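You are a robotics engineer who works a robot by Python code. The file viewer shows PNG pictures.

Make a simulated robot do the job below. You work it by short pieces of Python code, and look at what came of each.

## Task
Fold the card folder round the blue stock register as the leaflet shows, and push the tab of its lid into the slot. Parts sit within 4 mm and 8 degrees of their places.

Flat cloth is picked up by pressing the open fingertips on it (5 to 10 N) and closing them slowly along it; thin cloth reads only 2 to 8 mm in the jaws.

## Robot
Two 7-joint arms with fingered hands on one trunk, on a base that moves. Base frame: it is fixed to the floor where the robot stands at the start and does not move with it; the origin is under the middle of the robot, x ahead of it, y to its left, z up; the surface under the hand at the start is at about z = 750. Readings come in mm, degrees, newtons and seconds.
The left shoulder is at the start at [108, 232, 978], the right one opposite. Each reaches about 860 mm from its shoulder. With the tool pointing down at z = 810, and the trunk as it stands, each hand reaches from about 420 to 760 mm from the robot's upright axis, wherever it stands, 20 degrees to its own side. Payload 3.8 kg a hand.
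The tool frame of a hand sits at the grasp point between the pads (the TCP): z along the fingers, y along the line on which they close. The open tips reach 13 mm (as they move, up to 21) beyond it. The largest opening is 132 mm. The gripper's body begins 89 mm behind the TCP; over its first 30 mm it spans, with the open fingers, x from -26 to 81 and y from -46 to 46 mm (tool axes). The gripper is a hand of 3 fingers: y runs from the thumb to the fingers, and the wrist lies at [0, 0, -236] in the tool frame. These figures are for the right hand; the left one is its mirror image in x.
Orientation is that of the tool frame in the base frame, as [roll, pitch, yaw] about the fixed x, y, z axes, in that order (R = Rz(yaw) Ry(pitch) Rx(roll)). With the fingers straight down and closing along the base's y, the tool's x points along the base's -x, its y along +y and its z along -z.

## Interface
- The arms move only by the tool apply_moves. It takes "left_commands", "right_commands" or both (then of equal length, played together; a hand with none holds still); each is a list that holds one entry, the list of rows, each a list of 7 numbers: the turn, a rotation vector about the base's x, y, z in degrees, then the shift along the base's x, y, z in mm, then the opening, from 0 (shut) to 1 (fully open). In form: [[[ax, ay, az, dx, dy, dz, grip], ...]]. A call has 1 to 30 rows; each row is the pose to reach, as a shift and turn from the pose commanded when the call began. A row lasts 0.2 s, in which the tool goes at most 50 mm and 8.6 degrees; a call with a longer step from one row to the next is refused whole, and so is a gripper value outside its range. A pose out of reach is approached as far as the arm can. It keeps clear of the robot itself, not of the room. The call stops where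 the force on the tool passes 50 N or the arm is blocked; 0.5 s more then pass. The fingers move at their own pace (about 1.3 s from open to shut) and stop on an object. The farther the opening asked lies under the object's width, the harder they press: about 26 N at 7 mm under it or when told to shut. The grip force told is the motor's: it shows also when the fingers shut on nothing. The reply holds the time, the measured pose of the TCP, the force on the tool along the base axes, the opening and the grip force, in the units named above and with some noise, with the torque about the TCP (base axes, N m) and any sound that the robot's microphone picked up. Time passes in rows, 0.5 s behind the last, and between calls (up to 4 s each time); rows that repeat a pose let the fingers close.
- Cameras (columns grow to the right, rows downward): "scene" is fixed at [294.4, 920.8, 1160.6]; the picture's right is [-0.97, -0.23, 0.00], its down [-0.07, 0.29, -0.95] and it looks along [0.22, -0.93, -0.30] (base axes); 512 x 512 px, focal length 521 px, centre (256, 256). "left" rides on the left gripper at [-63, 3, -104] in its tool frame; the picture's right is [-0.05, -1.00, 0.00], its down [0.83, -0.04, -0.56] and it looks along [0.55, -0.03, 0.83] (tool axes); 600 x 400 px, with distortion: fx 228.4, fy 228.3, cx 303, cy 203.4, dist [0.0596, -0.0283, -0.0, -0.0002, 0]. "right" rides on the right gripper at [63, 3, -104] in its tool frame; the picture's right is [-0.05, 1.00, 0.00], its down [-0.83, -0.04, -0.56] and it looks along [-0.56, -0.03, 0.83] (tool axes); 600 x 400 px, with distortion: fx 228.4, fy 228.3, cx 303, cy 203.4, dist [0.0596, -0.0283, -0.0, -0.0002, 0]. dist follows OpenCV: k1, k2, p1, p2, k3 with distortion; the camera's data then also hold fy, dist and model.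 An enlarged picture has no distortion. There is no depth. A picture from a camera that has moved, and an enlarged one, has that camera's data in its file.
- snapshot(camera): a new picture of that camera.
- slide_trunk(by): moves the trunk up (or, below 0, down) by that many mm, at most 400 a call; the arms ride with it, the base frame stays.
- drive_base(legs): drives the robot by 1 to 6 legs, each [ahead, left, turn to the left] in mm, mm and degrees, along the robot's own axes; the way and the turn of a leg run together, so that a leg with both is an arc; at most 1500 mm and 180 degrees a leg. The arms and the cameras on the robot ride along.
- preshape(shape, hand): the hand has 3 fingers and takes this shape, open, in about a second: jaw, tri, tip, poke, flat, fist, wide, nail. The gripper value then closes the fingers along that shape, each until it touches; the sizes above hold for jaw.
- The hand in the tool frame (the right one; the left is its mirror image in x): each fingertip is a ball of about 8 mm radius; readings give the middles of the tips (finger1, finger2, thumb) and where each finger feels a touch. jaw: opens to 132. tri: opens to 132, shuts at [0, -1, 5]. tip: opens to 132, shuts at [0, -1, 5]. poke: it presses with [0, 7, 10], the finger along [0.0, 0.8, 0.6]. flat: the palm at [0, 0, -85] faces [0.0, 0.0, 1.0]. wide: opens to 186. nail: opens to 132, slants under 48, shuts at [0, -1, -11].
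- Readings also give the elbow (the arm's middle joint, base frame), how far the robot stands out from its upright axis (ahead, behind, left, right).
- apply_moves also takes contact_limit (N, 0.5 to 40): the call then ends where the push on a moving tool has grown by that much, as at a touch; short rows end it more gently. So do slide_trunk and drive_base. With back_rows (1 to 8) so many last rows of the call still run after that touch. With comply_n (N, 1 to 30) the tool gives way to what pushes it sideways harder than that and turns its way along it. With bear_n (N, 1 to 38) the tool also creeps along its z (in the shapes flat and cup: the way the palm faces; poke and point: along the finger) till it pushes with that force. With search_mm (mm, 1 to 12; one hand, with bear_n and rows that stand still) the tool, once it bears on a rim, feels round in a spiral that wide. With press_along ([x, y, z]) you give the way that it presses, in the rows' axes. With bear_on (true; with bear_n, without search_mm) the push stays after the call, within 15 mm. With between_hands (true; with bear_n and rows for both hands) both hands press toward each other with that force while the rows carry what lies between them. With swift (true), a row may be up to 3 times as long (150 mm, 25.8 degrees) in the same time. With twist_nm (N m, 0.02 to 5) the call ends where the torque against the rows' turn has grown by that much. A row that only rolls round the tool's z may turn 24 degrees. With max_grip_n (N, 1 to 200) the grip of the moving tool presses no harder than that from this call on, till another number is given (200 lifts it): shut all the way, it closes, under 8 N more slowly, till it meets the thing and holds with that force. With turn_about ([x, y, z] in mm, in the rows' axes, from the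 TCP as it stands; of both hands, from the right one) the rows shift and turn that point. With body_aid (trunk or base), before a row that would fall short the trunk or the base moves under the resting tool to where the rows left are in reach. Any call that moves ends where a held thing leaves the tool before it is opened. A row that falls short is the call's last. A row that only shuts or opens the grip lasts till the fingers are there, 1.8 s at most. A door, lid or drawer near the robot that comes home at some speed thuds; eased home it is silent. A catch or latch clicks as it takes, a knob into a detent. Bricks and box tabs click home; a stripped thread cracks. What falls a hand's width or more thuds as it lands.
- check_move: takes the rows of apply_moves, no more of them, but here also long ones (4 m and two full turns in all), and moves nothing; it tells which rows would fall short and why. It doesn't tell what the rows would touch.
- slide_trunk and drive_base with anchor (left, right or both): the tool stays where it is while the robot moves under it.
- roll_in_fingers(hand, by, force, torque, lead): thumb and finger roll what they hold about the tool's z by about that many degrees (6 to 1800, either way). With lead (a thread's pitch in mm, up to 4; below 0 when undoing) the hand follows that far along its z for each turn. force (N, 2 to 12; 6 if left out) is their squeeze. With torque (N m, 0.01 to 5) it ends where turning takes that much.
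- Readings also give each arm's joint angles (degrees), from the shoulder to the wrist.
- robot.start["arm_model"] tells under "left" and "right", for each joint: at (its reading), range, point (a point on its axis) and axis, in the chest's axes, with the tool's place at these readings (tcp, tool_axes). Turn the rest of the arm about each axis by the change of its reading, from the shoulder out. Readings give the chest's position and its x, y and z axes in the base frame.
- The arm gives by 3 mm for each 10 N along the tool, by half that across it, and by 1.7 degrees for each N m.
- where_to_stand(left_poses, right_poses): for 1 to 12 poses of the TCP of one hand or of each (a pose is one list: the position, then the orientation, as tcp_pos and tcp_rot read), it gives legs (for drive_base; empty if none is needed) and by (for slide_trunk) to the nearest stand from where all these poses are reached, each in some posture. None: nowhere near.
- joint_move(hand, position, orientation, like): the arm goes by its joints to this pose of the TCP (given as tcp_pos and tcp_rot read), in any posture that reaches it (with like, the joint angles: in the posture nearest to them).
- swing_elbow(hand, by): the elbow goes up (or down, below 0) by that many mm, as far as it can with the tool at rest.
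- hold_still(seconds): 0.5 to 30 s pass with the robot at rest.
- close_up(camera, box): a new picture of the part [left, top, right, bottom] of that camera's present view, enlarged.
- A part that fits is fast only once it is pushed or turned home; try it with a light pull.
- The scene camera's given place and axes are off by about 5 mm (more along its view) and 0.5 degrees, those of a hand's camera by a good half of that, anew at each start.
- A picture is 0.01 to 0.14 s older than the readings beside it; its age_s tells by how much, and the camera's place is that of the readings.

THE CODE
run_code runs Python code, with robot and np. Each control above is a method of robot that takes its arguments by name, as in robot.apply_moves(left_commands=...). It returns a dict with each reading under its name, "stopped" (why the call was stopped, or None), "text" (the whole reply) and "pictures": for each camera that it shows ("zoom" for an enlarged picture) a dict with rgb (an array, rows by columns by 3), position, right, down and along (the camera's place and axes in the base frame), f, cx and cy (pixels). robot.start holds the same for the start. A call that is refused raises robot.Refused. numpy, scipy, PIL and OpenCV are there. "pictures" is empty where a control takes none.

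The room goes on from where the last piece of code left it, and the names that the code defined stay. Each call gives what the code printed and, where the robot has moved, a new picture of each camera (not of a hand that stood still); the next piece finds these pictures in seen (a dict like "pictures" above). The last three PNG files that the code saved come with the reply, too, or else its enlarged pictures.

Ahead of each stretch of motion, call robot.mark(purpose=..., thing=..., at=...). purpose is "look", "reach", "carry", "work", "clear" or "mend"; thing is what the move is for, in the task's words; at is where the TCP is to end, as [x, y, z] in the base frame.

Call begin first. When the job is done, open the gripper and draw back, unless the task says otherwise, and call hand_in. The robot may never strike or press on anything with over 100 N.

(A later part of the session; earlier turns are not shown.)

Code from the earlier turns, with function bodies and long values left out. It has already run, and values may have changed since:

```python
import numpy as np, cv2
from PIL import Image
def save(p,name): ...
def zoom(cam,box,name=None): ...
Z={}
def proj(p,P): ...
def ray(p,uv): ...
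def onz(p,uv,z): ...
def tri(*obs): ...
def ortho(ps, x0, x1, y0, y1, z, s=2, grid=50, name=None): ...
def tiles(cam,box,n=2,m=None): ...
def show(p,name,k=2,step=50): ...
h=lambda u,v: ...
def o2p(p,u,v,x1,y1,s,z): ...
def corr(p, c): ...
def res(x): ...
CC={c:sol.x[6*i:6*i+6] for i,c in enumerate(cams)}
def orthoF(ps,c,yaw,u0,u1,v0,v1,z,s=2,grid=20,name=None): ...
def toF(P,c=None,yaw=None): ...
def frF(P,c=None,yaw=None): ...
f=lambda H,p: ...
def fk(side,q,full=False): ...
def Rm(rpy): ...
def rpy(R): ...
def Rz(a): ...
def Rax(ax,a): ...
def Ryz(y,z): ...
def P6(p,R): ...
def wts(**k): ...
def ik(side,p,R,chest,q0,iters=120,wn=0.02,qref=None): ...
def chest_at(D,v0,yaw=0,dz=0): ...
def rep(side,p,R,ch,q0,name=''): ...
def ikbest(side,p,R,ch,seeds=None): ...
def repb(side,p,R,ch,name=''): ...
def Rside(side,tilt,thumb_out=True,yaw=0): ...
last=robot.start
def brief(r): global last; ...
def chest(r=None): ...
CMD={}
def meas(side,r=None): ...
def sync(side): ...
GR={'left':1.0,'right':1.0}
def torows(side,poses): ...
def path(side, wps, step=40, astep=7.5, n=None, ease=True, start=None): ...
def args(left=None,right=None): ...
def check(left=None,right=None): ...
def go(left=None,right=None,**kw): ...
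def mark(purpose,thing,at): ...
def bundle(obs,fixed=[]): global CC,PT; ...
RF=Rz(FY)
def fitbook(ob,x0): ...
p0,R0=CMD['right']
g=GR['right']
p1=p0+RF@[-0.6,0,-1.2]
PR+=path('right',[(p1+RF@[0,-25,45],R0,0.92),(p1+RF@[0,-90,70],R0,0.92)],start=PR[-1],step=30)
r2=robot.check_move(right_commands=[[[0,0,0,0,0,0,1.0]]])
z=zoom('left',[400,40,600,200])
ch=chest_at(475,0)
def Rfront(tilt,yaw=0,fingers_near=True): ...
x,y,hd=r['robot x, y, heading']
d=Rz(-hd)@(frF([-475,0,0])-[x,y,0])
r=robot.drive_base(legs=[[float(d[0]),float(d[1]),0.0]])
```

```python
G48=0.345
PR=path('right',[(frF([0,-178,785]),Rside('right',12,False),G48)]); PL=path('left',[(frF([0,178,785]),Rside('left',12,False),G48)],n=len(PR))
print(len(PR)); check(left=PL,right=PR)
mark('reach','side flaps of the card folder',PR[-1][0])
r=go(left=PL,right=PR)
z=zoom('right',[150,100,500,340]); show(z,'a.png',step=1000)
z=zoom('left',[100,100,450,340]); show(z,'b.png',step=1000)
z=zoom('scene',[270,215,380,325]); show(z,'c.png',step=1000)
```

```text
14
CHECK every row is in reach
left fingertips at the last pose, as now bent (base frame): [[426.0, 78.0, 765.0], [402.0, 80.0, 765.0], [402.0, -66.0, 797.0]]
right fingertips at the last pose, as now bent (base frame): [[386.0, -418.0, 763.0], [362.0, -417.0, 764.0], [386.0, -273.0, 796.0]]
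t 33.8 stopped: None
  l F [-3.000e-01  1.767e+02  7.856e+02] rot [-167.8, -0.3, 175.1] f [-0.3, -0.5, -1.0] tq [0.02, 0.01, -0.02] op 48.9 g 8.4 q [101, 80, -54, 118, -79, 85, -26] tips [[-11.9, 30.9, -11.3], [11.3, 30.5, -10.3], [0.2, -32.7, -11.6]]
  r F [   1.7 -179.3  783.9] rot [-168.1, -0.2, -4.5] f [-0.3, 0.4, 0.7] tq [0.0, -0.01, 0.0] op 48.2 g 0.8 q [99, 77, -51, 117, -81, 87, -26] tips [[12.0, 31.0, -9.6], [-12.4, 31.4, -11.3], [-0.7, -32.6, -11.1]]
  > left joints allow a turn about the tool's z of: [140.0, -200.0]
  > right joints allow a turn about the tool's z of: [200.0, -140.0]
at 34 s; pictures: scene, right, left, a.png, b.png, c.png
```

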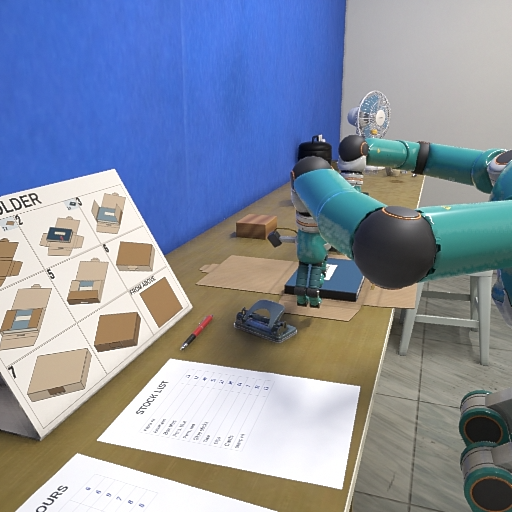

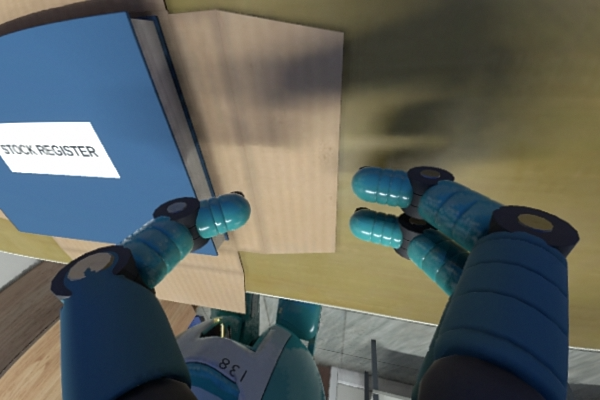

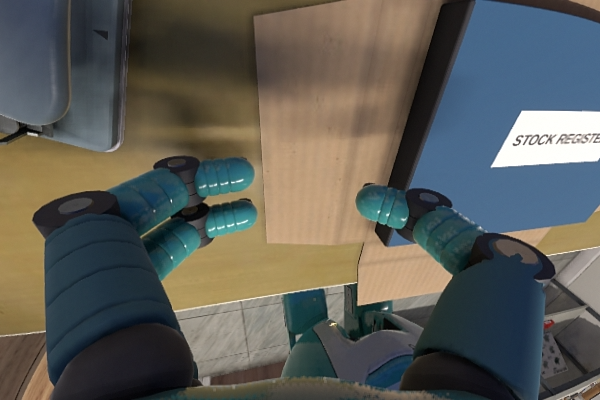

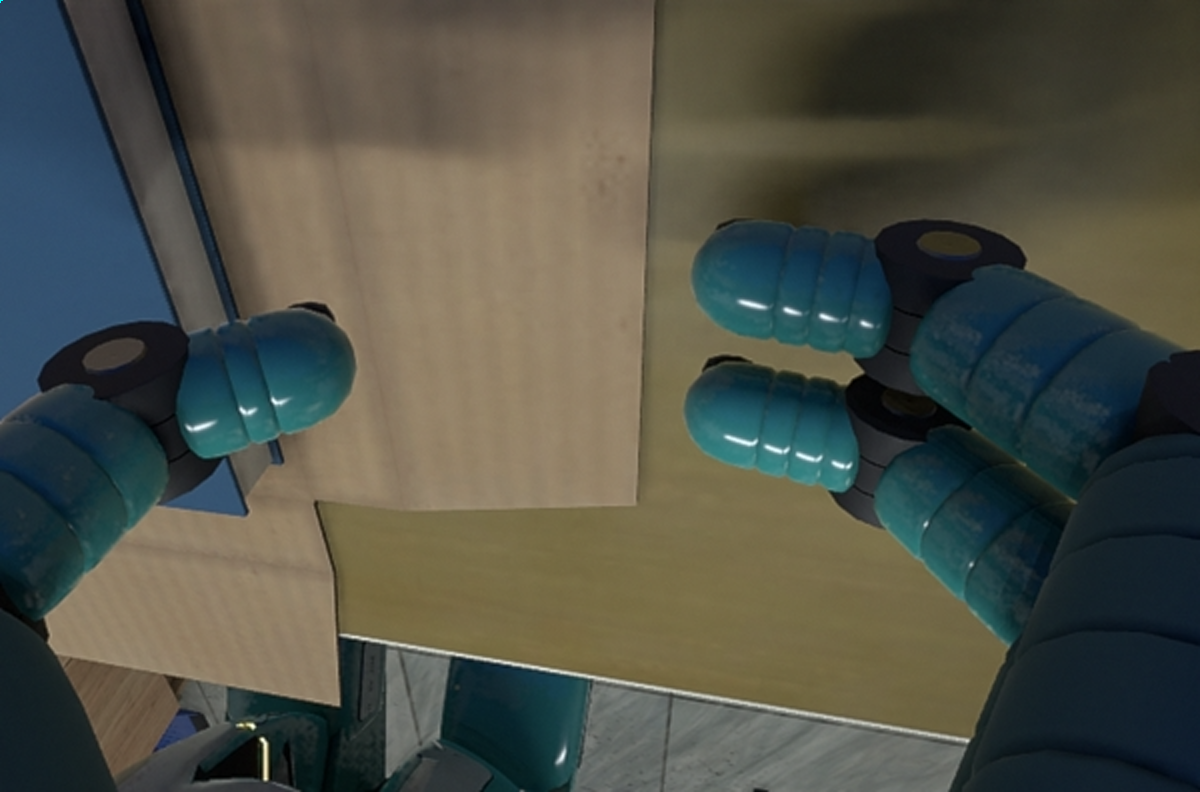

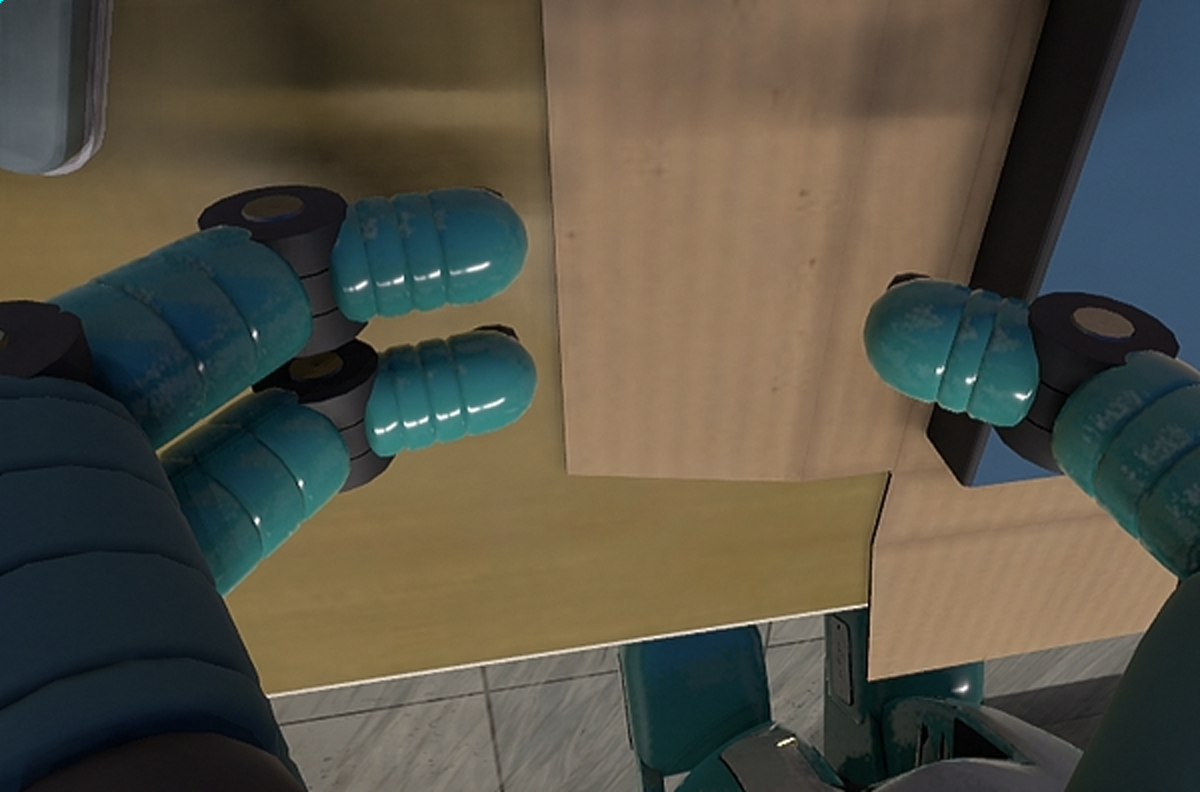

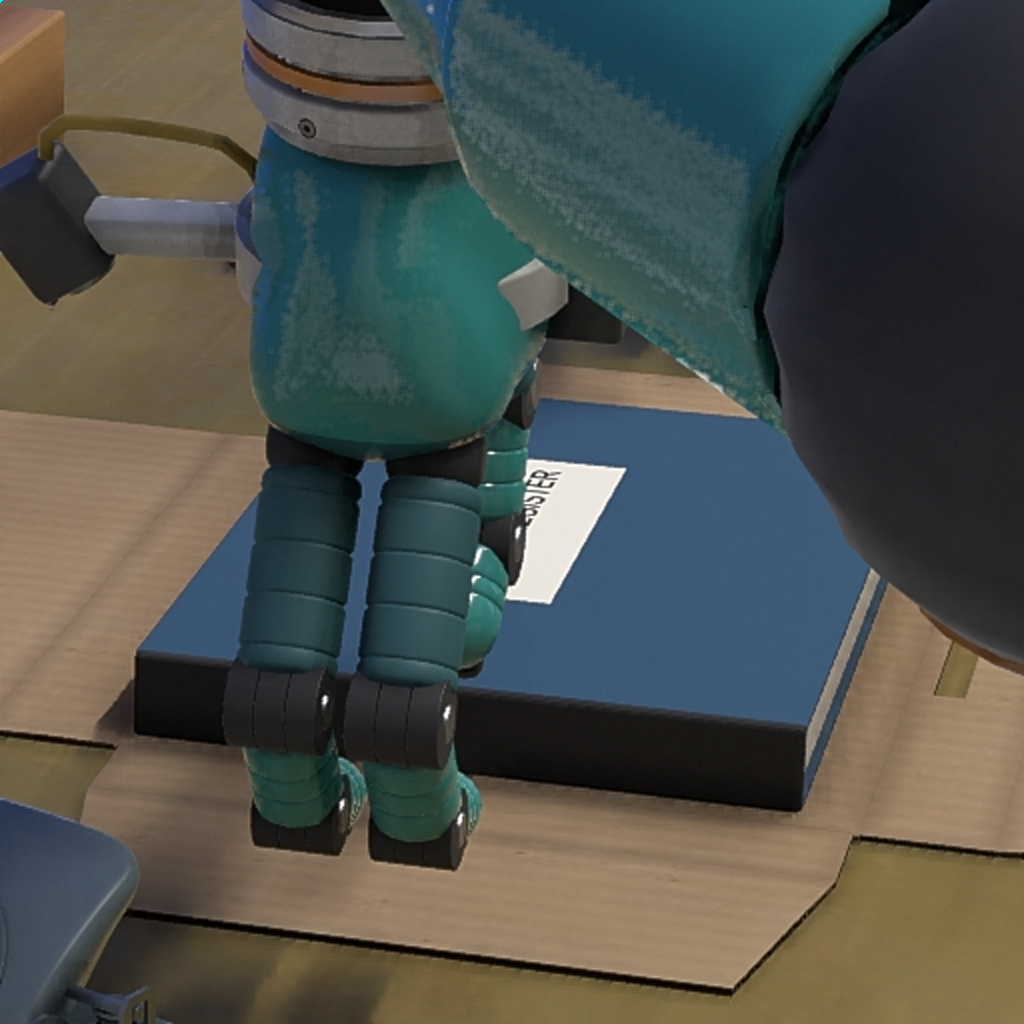

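```python
R4=last
zl=zoom('left',[100,100,450,340]); zr=zoom('right',[150,100,500,340])
def intool(side,p,uv,x,r=None):
    P,R=meas(side,r); o,d=ray(corr(p,CC[side]),uv); o=R.T@(o-P); d=R.T@d; return (o+d*(x-o[0])/d[0]).round(1)
print('L ball1',intool('left',zl,h(470,246),-12),'dip1',intool('left',zl,h(274,208),-21.5),'ball2',intool('left',zl,h(486,381),11.5),'dip2',intool('left',zl,h(318,365),2),'thumb',intool('left',zl,h(918,335),0),'dipT',intool('left',zl,h(1103,322),-10))
print('L nail2',intool('left',zl,h(513,329),6.5),intool('left',zl,h(478,328),6.5),'nailT',intool('left',zl,h(893,277),-5),intool('left',zl,h(925,275),-5))
print('R ball1',intool('right',zr,h(750,277),12),'dip1',intool('right',zr,h(948,244),21.5),'thumb',intool('right',zr,h(300,368),0),'dipT',intool('right',zr,h(114,354),10))
print('edges',[toF(onz(corr(zl,CC['left']),h(*uv),752.2)).round(1) for uv in [(543,0),(567,473),(889,472)]],[toF(onz(corr(zr,CC['right']),h(*uv),752.2)).round(1) for uv in [(655,0),(637,504),(316,501)]])
def tips(side,r=None):
    r=r or last; P,R=meas(side,r); return toF(P+np.array(r[side+'_fingertips'])@R.T).round(1)
print(tips('left'),tips('right'))
zr2=zoom('right',[210,180,270,230]); zl2=zoom('left',[340,170,400,220])
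Image.fromarray(np.hstack([zr2['rgb'],zl2['rgb']]).astype(np.uint8)).save('a.png')
```

```text
L ball1 [-12.   30.7 -11. ] dip1 [-21.5  48.9 -22.3] ball2 [11.5 31.2 -9.4] dip2 [  2.   50.1 -19.9] thumb [  0.  -32.2  -9.3] dipT [-10.  -51.  -20.1]
L nail2 [ 6.5 28.1 -2.3] [ 6.5 33.5 -2.5] nailT [ -5.  -29.3  -1.3] [ -5.  -34.5  -0.2]
R ball1 [ 12.  30. -13.] dip1 [ 21.5  48.4 -24.5] thumb [  0.  -33.3 -12.4] dipT [ 10.  -52.7 -22. ]
edges [array([ 35.3, 196. , 752.2]), array([-66.8, 196.4, 752.2]), array([-79.5, 112.6, 752.2])] [array([  41.6, -194.8,  752.2]), array([ -69.1, -194.9,  752.2]), array([ -81.9, -109.2,  752.2])]
[[ 1.170e+01  2.093e+02  7.901e+02]
 [-1.150e+01  2.088e+02  7.893e+02]
 [-6.000e-01  1.472e+02  8.038e+02]] [[  13.8 -211.6  786.9]
 [ -10.6 -212.4  788.4]
 [   0.9 -149.7  801.5]]
at 34 s; pictures: a.png
```

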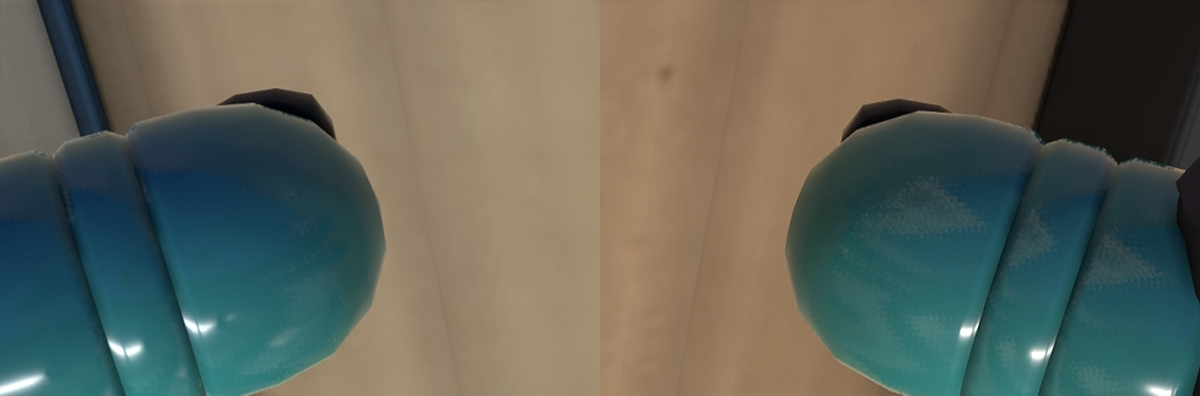

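```python
RS={s:Rside(s,10,False) for s in ('left','right')}; SG={'left':1,'right':-1}
OB=np.array([0,31,-10.8])   # middle of the two fingertips in the tool frame at this opening
def at_ball(Pf,R,ob=None): return frF(Pf)-R@(OB if ob is None else ob)
off={s:CMD[s][0]-meas(s)[0] for s in CMD}; print(off)
P={s:path(s,[(at_ball([0,SG[s]*205.5,764.5],RS[s])+off[s],RS[s],G48)],n=3,ease=False) for s in SG}
mark('reach','side flaps of the card folder',P['right'][-1][0])
r=go(left=P['left'],right=P['right']); print(tips('left'),tips('right'))
P={s:[P[s][-1]]*5 for s in SG}
r=go(left=P['left'],right=P['right'],bear_n=3,press_along=[0,0,-1]); print(tips('left'),tips('right'))
```

```text
{'left': array([ 0.44933084,  1.24681775, -0.6       ]), 'right': array([-1.63499988,  1.42868324,  1.1       ])}
t 35.0 stopped: None
  l F [  1.3 175.  759.4] rot [-169.8, 0.0, 175.4] f [-0.7, -0.1, -0.5] tq [-0.03, 0.0, 0.0] op 43.7 g 0.0 q [100, 77, -56, 119, -84, 85, -24] tips [[-11.9, 30.9, -11.3], [11.3, 30.5, -10.3], [-0.4, -31.6, -12.3]]
  r F [  -2.6 -171.7  760.3] rot [-170.0, 0.0, -4.4] f [0.6, -0.1, -0.2] tq [0.01, -0.02, -0.01] op 43.9 g 0.1 q [98, 74, -54, 118, -85, 87, -24] tips [[12.5, 30.0, -10.6], [-12.4, 31.4, -11.3], [-0.2, -33.0, -12.5]]
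  > left joints allow a turn about the tool's z of: [140.0, -190.0]
  > right joints allow a turn about the tool's z of: [190.0, -140.0]
[[ 13.2 207.5 765. ]
 [-10.  206.9 764.1]
 [  1.7 146.1 777.1]] [[  10.1 -203.   765.5]
 [ -14.8 -204.7  766. ]
 [  -2.9 -141.4  778.3]]
t 36.4 stopped: None
  l F [  2.  175.1 752.3] rot [-169.8, 0.0, 175.4] f [0.4, -0.3, -0.2] tq [0.0, 0.06, -0.01] op 43.8 g 0.1 q [99, 77, -57, 119, -84, 84, -24] tips [[-11.9, 30.9, -11.3], [11.3, 30.5, -10.3], [-0.4, -31.6, -12.3]]
  r F [  -1.9 -171.8  753.9] rot [-169.9, 0.0, -4.5] f [-0.5, -0.3, 0.4] tq [-0.02, -0.04, -0.01] op 43.9 g 0.1 q [98, 74, -54, 118, -85, 87, -24] tips [[12.5, 30.0, -10.6], [-12.4, 31.4, -11.3], [-0.2, -33.0, -12.5]]
  > left_mean force: [-0.04, -0.15, 0.13]
  > right_mean force: [-0.01, 0.18, -0.01]
  > left joints allow a turn about the tool's z of: [140.0, -190.0]
  > right joints allow a turn about the tool's z of: [190.0, -140.0]
[[ 13.9 207.5 757.9]
 [ -9.3 206.9 757. ]
 [  2.4 146.2 770. ]] [[  10.7 -203.1  759.1]
 [ -14.2 -204.7  759.5]
 [  -2.2 -141.5  772. ]]
at 36 s; pictures: scene, right, left
```

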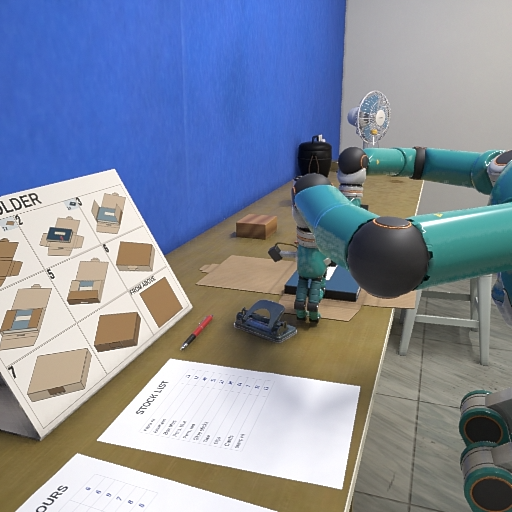

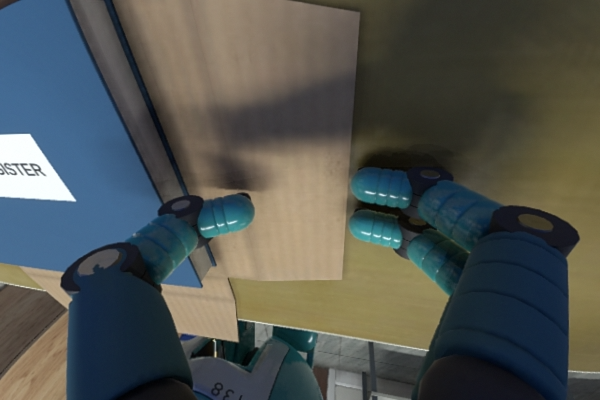

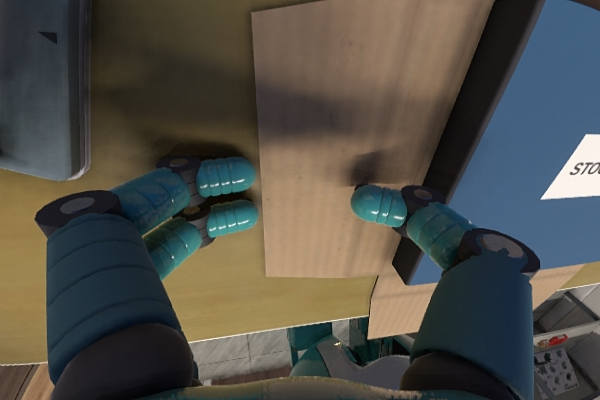

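```python
R5=last; S5=dict(seen)
zl=zoom('left',[100,0,500,300]); zr=zoom('right',[100,0,500,300]); show(zl,'a.png'); show(zr,'b.png')
z=zoom('scene',[285,280,335,330]); show(z,'c.png',step=1000)
```

```text
at 36 s; pictures: a.png, b.png, c.png
```

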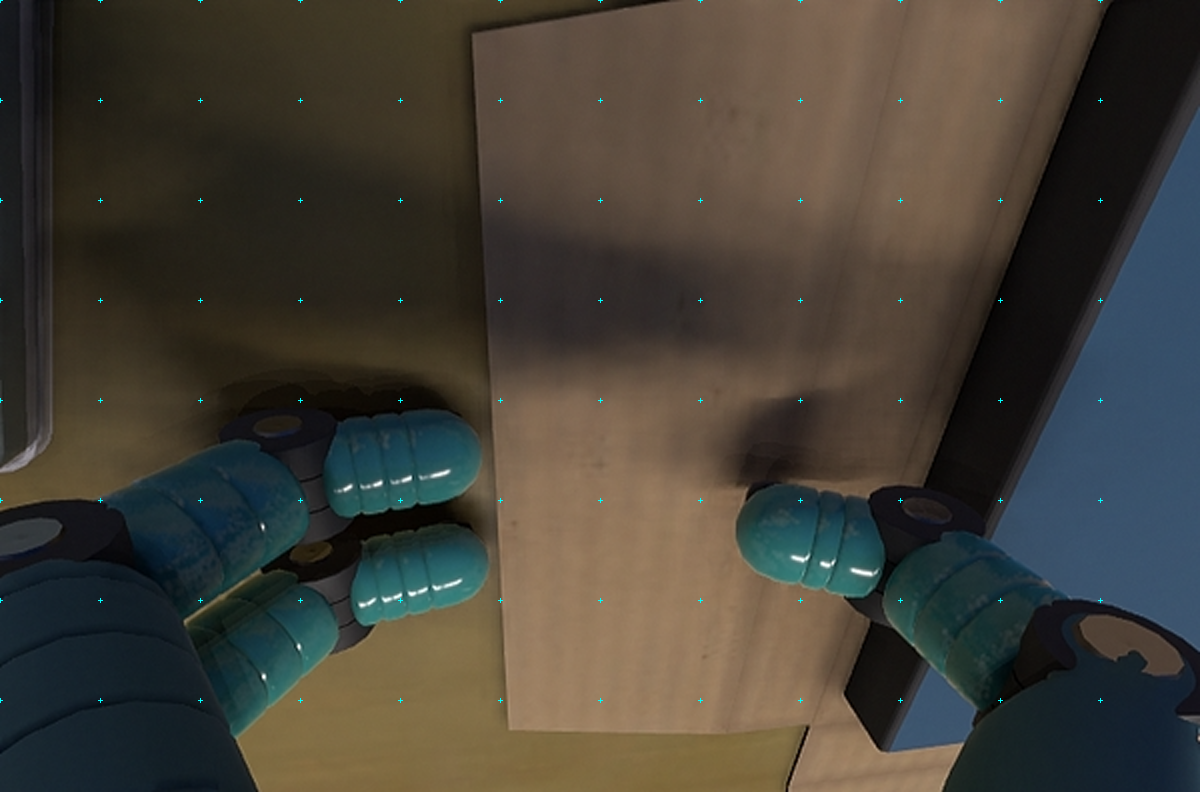

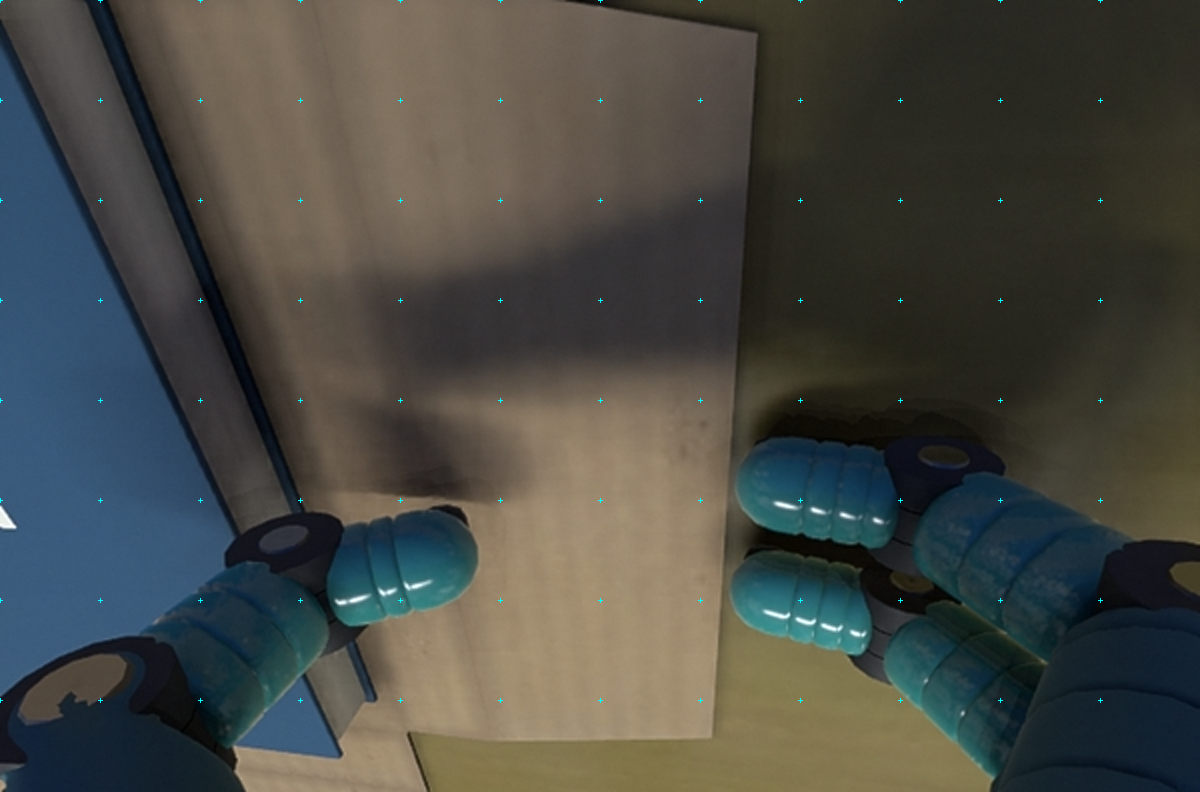

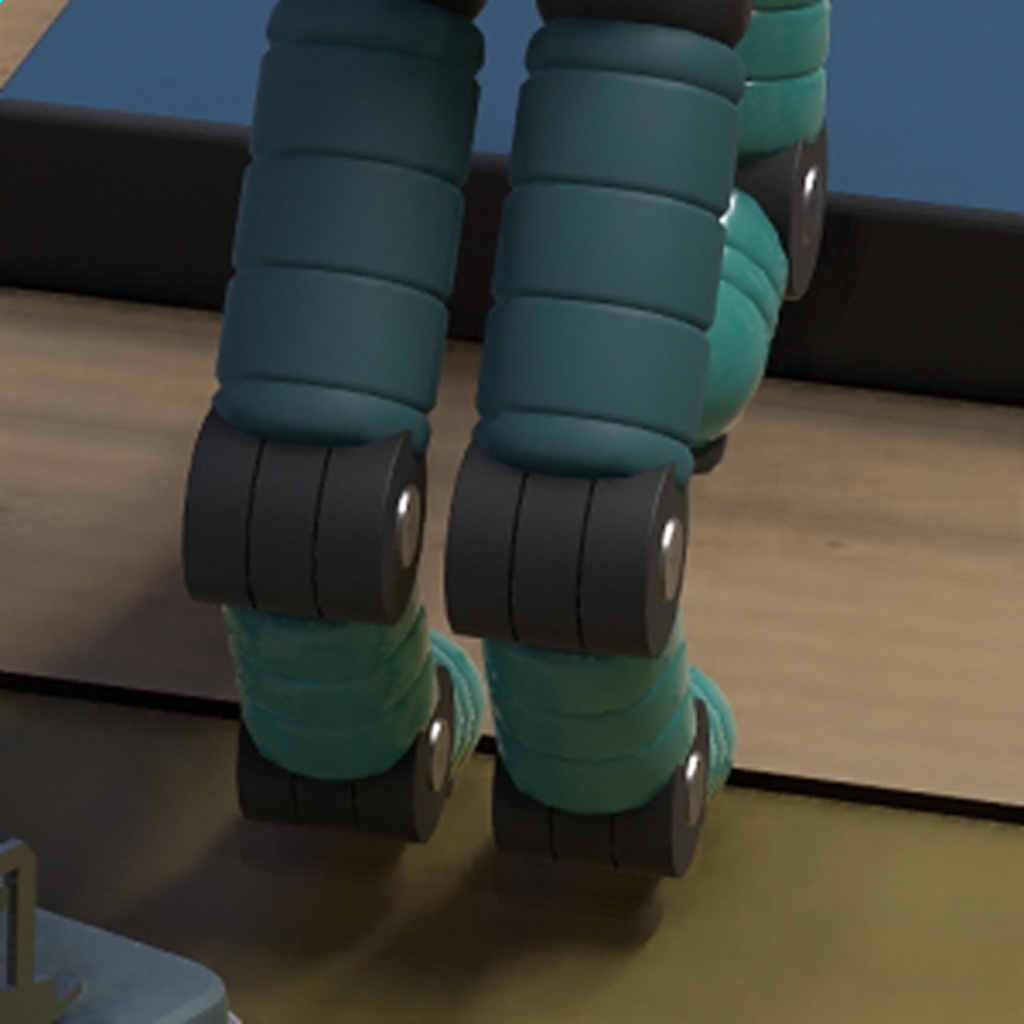

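```python
for s,p,pts in (('left',zl,[(472,34),(509,729),(808,726)]),('right',zr,[(758,34),(713,737),(410,733)])):
    for z in (750,752,754):
        q=[toF(onz(corr(p,CC[s]),h(*uv),z)) for uv in pts]; print(s,z,[a.round(1) for a in q],np.linalg.norm(q[0]-q[1]).round(1))
a=zoom('left',[195,135,285,245]); b=zoom('right',[325,145,415,255])
Image.fromarray(np.vstack([a['rgb'],b['rgb']]).astype(np.uint8)).resize((900,1188)).save('a.png')
```

```text
left 750 [array([ 69.4, 196.9, 750. ]), array([-68.3, 197.1, 750. ]), array([-81.2, 112. , 750. ])] 137.7
left 752 [array([ 69.2, 196.9, 752. ]), array([-65.8, 197.1, 752. ]), array([-78.5, 113.6, 752. ])] 135.0
left 754 [array([ 69. , 196.9, 754. ]), array([-63.3, 197.1, 754. ]), array([-75.8, 115.2, 754. ])] 132.4
right 750 [array([  70., -196.,  750.]), array([ -68. , -196.3,  750. ]), array([ -81. , -110.9,  750. ])] 138.0
right 752 [array([  69.9, -196. ,  752. ]), array([ -65.5, -196.3,  752. ]), array([ -78.2, -112.6,  752. ])] 135.3
right 754 [array([  69.7, -195.9,  754. ]), array([ -62.9, -196.2,  754. ]), array([ -75.4, -114.2,  754. ])] 132.6
at 36 s; pictures: a.png
```

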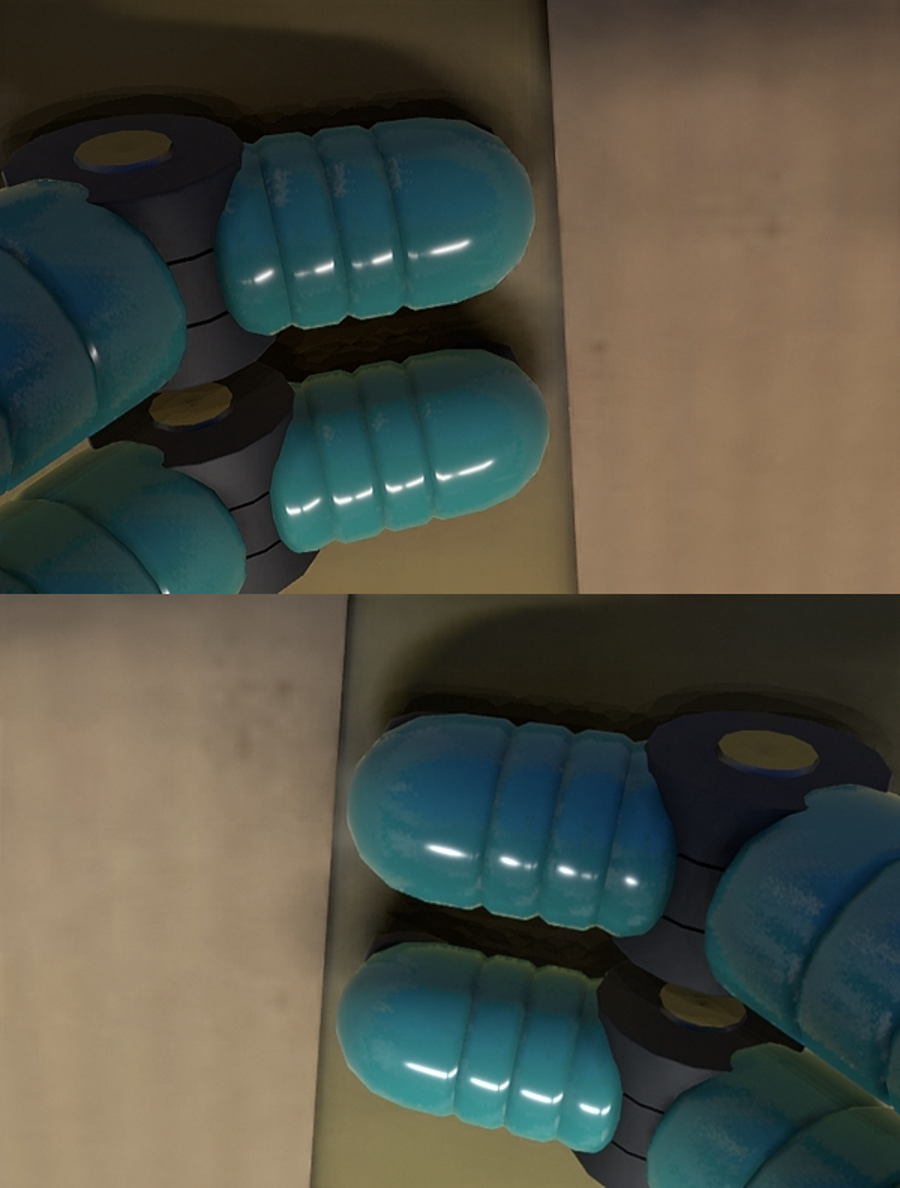

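```python
P={s:[(CMD[s][0]+RF@[0,(-2 if s=='left' else 0),(0 if s=='left' else -1.5)],CMD[s][1],G48)]*6 for s in SG}
r=go(left=P['left'],right=P['right'],bear_n=3,press_along=[0,0,-1]); print(tips('left'),tips('right'))
```

```text
t 38.1 stopped: None
  l F [ -0.9 172.6 752.2] rot [-169.9, 0.0, 175.4] f [0.1, 0.0, 5.8] tq [0.14, -0.02, 0.03] op 43.8 g 0.1 q [99, 77, -57, 119, -85, 84, -24] tips [[-12.0, 29.7, -10.7], [11.9, 29.4, -10.4], [-0.4, -31.6, -12.3]]
  r F [  -1.8 -171.8  751.9] rot [-170.1, 0.0, -4.4] f [0.1, -0.3, 2.2] tq [-0.12, 0.03, 0.01] op 44.1 g 0.0 q [98, 74, -54, 118, -86, 87, -24] tips [[12.5, 30.0, -10.6], [-12.4, 31.4, -11.3], [-0.2, -33.0, -12.5]]
  > left_mean force: [-0.01, 0.39, 2.86]
  > left_touch: [[-12.7, 32.4, -3.1], [12.1, 32.0, -3.3], -]
  > right_mean force: [0.0, -0.3, 3.25]
  > right_touch: [[11.6, 32.3, -2.4], [-12.1, 31.4, -2.6], -]
  > left joints allow a turn about the tool's z of: [140.0, -190.0]
  > right joints allow a turn about the tool's z of: [190.0, -140.0]
[[ 1.110e+01  2.037e+02  7.575e+02]
 [-1.280e+01  2.033e+02  7.573e+02]
 [-5.000e-01  1.436e+02  7.699e+02]] [[  10.9 -203.1  757.2]
 [ -14.  -204.7  757.6]
 [  -2.1 -141.4  769.9]]
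at 38 s; pictures: scene
```

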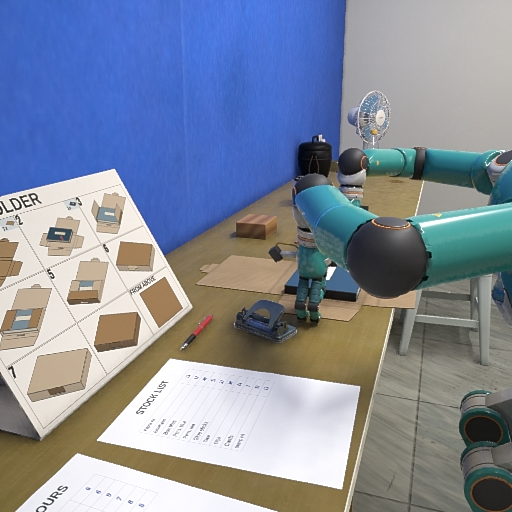

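```python
RS={s:Rside(s,3,False) for s in SG}
def ballpath(s,wps,n,ob=None):
    ob=OB if ob is None else ob
    p0,R0=CMD[s]; st_=(p0+R0@ob,R0,GR[s])
    return [(p-R@ob,R,g) for p,R,g in path(s,[(frF(b),R,g) for b,R,g in wps],n=n,ease=False,start=st_)]
def ballF(s,ob=None): p0,R0=CMD[s]; return toF(p0+R0@(OB if ob is None else ob))
P={s:ballpath(s,[([0,SG[s]*208,ballF(s)[2]],RS[s],G48)],3) for s in SG}
P={s:P[s]+[P[s][-1]]*3 for s in SG}
mark('reach','side flaps of the card folder',P['right'][-1][0])
r=go(left=P['left'],right=P['right'],bear_n=3,press_along=[0,0,-1]); print(tips('left'),tips('right'))
```

```text
t 39.5 stopped: None
  l F [  1.8 176.3 749. ] rot [-177.2, -0.3, 175.5] f [1.1, -1.5, 2.2] tq [0.07, -0.06, 0.03] op 44.1 g 0.0 q [103, 73, -60, 118, -88, 91, -20] tips [[-12.0, 30.3, -10.2], [12.2, 31.1, -10.4], [-0.4, -31.6, -12.3]]
  r F [ 6.000e-01 -1.752e+02  7.486e+02] rot [-177.0, -0.1, -4.9] f [-0.1, 0.9, 2.5] tq [-0.07, 0.01, -0.03] op 43.9 g 0.1 q [101, 71, -57, 118, -89, 93, -20] tips [[12.9, 31.4, -10.3], [-11.8, 31.3, -9.7], [-0.2, -33.0, -12.5]]
  > left_mean force: [0.18, -0.58, 1.92]
  > left_touch: [[-12.6, 26.7, -2.3], [8.9, 27.8, -2.7], -]
  > right_mean force: [-0.21, 0.69, 2.29]
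  > right_touch: [[10.0, 27.3, -1.7], [-11.4, 26.9, -1.5], -]
  > left joints allow a turn about the tool's z of: [150.0, -190.0]
  > right joints allow a turn about the tool's z of: [190.0, -150.0]
[[ 13.7 207.1 757.6]
 [-10.5 207.8 757.9]
 [  2.4 145.3 762.8]] [[ 1.340e+01 -2.071e+02  7.573e+02]
 [-1.130e+01 -2.069e+02  7.566e+02]
 [ 5.000e-01 -1.429e+02  7.628e+02]]
at 40 s; pictures: scene, right, left
```

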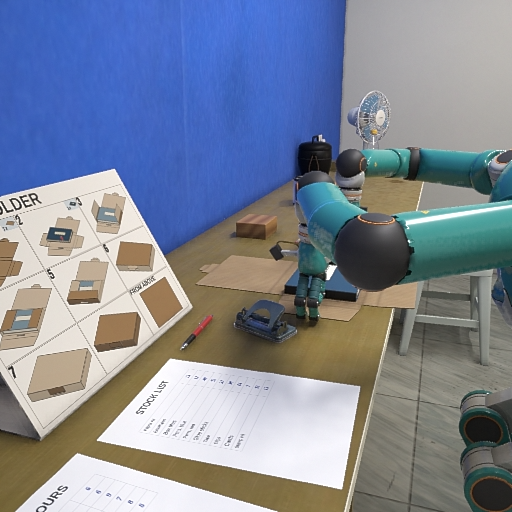

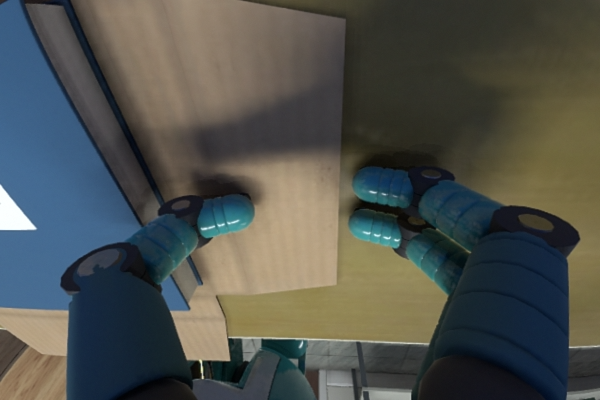

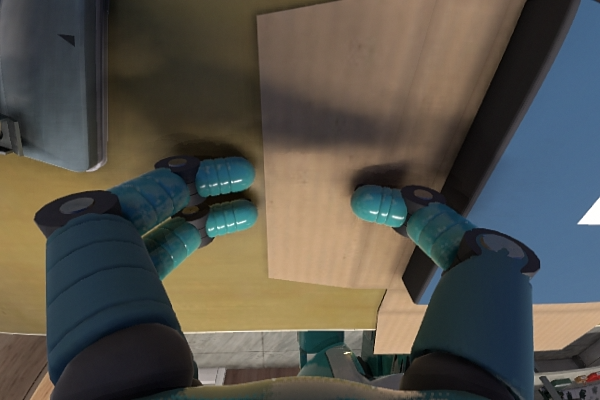

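```python
RS={s:Rside(s,4,False) for s in SG}
tv={'left':200.6,'right':-199.8}
P={s:ballpath(s,[([0,tv[s],ballF(s)[2]],RS[s],G48)],5) for s in SG}
P={s:P[s]+[P[s][-1]]*2 for s in SG}
mark('work','side flaps of the card folder',P['right'][-1][0])
r=go(left=P['left'],right=P['right'],bear_n=3,press_along=[0,0,-1]); print(tips('left'),tips('right'))
a=zoom('left',[195,135,305,245]); b=zoom('right',[305,145,415,255])
Image.fromarray(np.vstack([a['rgb'],b['rgb']]).astype(np.uint8)).resize((900,1188)).save('a.png')
z=zoom('scene',[275,275,345,345]); show(z,'c.png',step=1000)
```

```text
t 41.1 stopped: None
  l F [-4.000e-01  1.698e+02  7.498e+02] rot [-176.1, 0.0, 175.1] f [0.0, 1.7, 2.7] tq [0.06, -0.01, 0.02] op 44.1 g 0.0 q [102, 72, -59, 118, -88, 90, -20] tips [[-12.4, 31.4, -11.5], [11.8, 31.0, -11.0], [-0.4, -31.6, -12.3]]
  r F [  -1.1 -169.6  749.6] rot [-176.0, -0.2, -4.6] f [-0.2, -1.1, 2.6] tq [-0.09, -0.03, 0.03] op 44.2 g 0.1 q [101, 70, -56, 118, -89, 92, -20] tips [[12.6, 31.4, -11.1], [-12.0, 31.9, -11.0], [-0.2, -33.0, -12.5]]
  > left_mean force: [0.51, 1.7, 2.54]
  > left_touch: [[-11.9, 27.2, -3.0], [11.0, 27.0, -3.6], -]
  > right_mean force: [0.19, -0.71, 2.75]
  > right_touch: [[9.8, 26.5, -2.7], [-13.1, 26.6, -2.3], -]
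  > left joints allow a turn about the tool's z of: [150.0, -190.0]
  > right joints allow a turn about the tool's z of: [190.0, -150.0]
[[ 1.210e+01  2.019e+02  7.591e+02]
 [-1.210e+01  2.015e+02  7.587e+02]
 [-1.000e-01  1.391e+02  7.642e+02]] [[  11.6 -201.7  758.5]
 [ -13.  -202.2  758.3]
 [  -1.3 -137.5  764.4]]
at 41 s; pictures: scene, right, left, a.png, c.png
```

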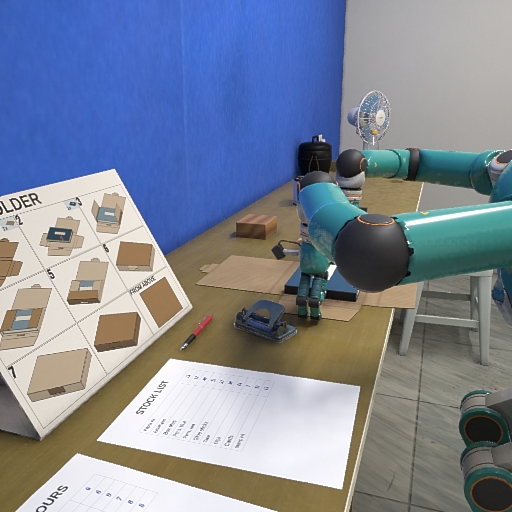

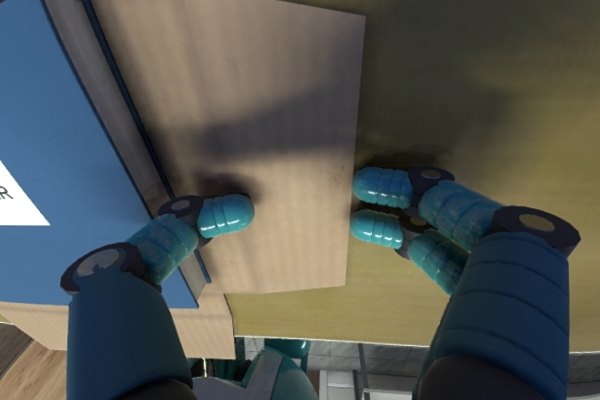

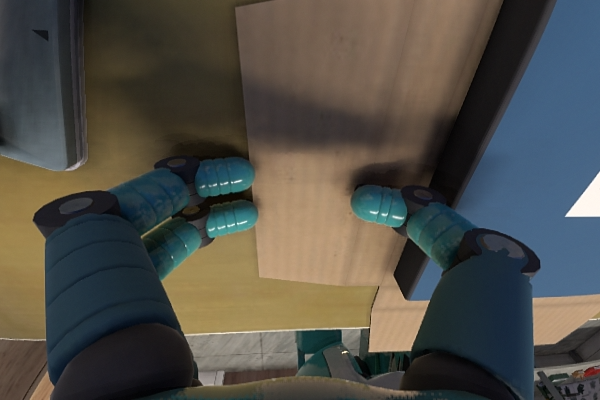

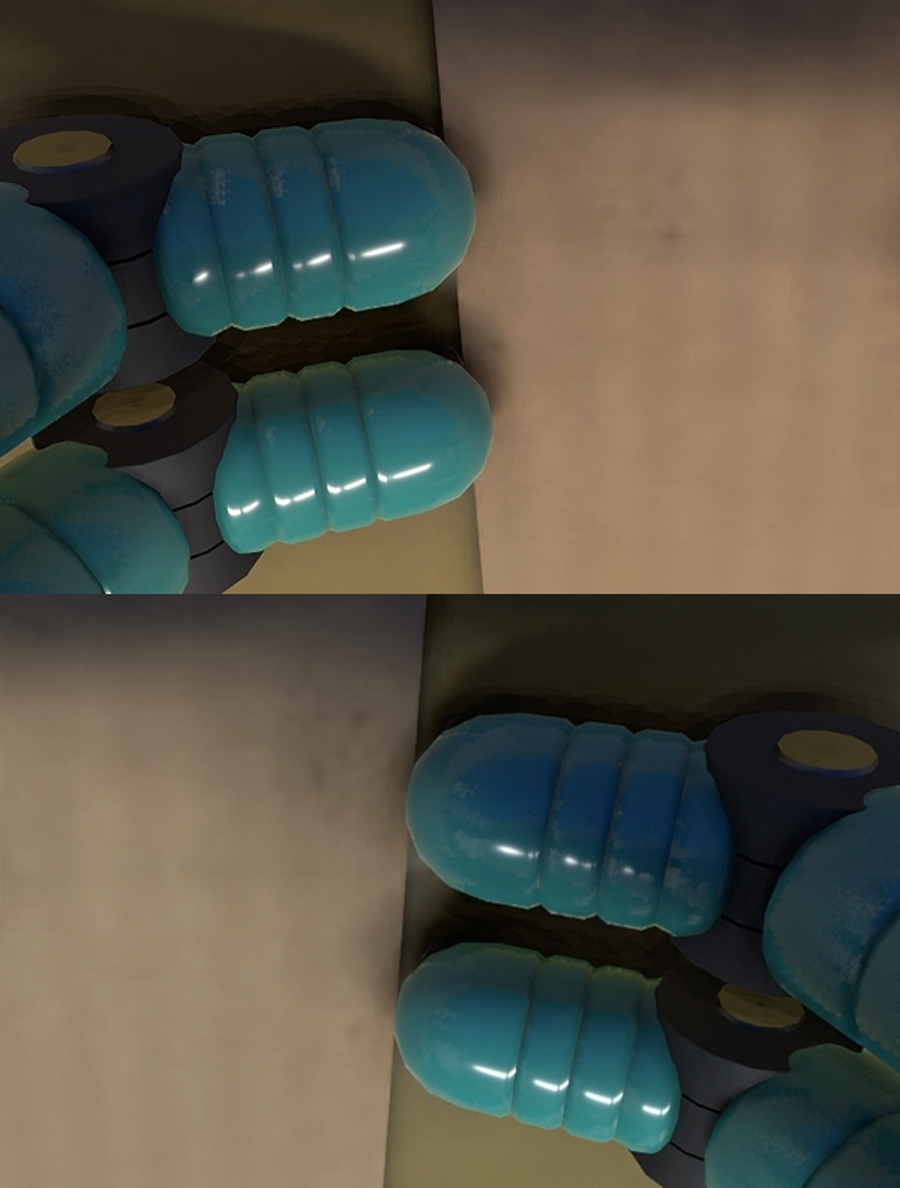

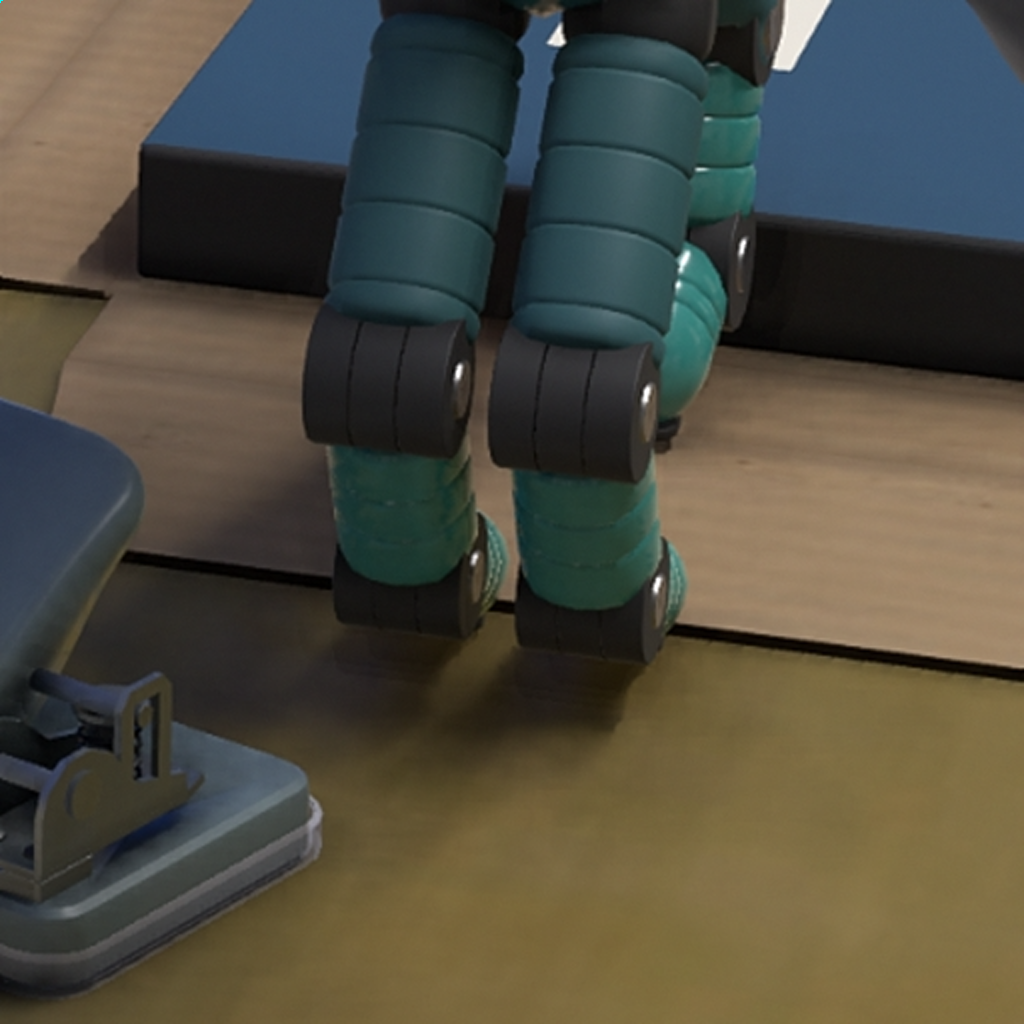

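```python
def rel(s,ds,g=None,dR=None):
    p0,R0=CMD[s]; return [(p0+RF@np.asarray(d,float),R0,GR[s] if g is None else g) for d in ds]
P={'left':rel('left',[[0,-0.7,0],[0,-1.4,0],[0,-2,0],[0,-2,0],[0,-2,0]]),'right':rel('right',[[0,1,0],[0,2,0],[0,3,0],[0,3,0],[0,3,0]])}
r=go(left=P['left'],right=P['right'],bear_n=3,press_along=[0,0,-1]); print(tips('left'),tips('right'))
def nailviews():
    a=zoom('left',[195,135,305,245]); b=zoom('right',[305,145,415,255])
    Image.fromarray(np.vstack([a['rgb'],b['rgb']]).astype(np.uint8)).resize((900,1188)).save('a.png')
    z=zoom('scene',[270,250,370,350]); show(z,'c.png',step=1000)
nailviews()
```

```text
t 42.6 stopped: None
  l F [-5.000e-01  1.700e+02  7.498e+02] rot [-176.2, 0.0, 175.2] f [-0.7, 3.8, 3.2] tq [0.07, 0.0, 0.09] op 44.5 g 0.1 q [103, 72, -59, 118, -88, 90, -19] tips [[-12.7, 32.0, -10.9], [12.5, 32.1, -11.4], [-0.4, -31.6, -12.3]]
  r F [  -1.1 -167.3  749.4] rot [-176.1, -0.1, -4.5] f [1.3, -4.4, 3.2] tq [-0.05, 0.04, 0.03] op 44.2 g 0.1 q [101, 70, -57, 118, -89, 92, -20] tips [[12.6, 31.4, -11.1], [-12.5, 31.3, -10.2], [-0.2, -33.0, -12.5]]
  > left_mean force: [-0.76, 3.8, 3.56]
  > left_touch: [[-12.1, 28.0, -4.7], [11.4, 27.5, -3.5], -]
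  > right_mean force: [0.86, -2.69, 2.95]
  > right_touch: [[12.4, 28.2, -2.9], [-12.4, 26.6, -3.0], -]
  > left joints allow a turn about the tool's z of: [150.0, -190.0]
  > right joints allow a turn about the tool's z of: [190.0, -150.0]
[[ 1.230e+01  2.026e+02  7.586e+02]
 [-1.290e+01  2.028e+02  7.590e+02]
 [-2.000e-01  1.393e+02  7.642e+02]] [[  11.5 -199.3  758.4]
 [ -13.6 -199.2  757.4]
 [  -1.5 -135.2  764.1]]
at 43 s; pictures: scene, a.png, c.png
```

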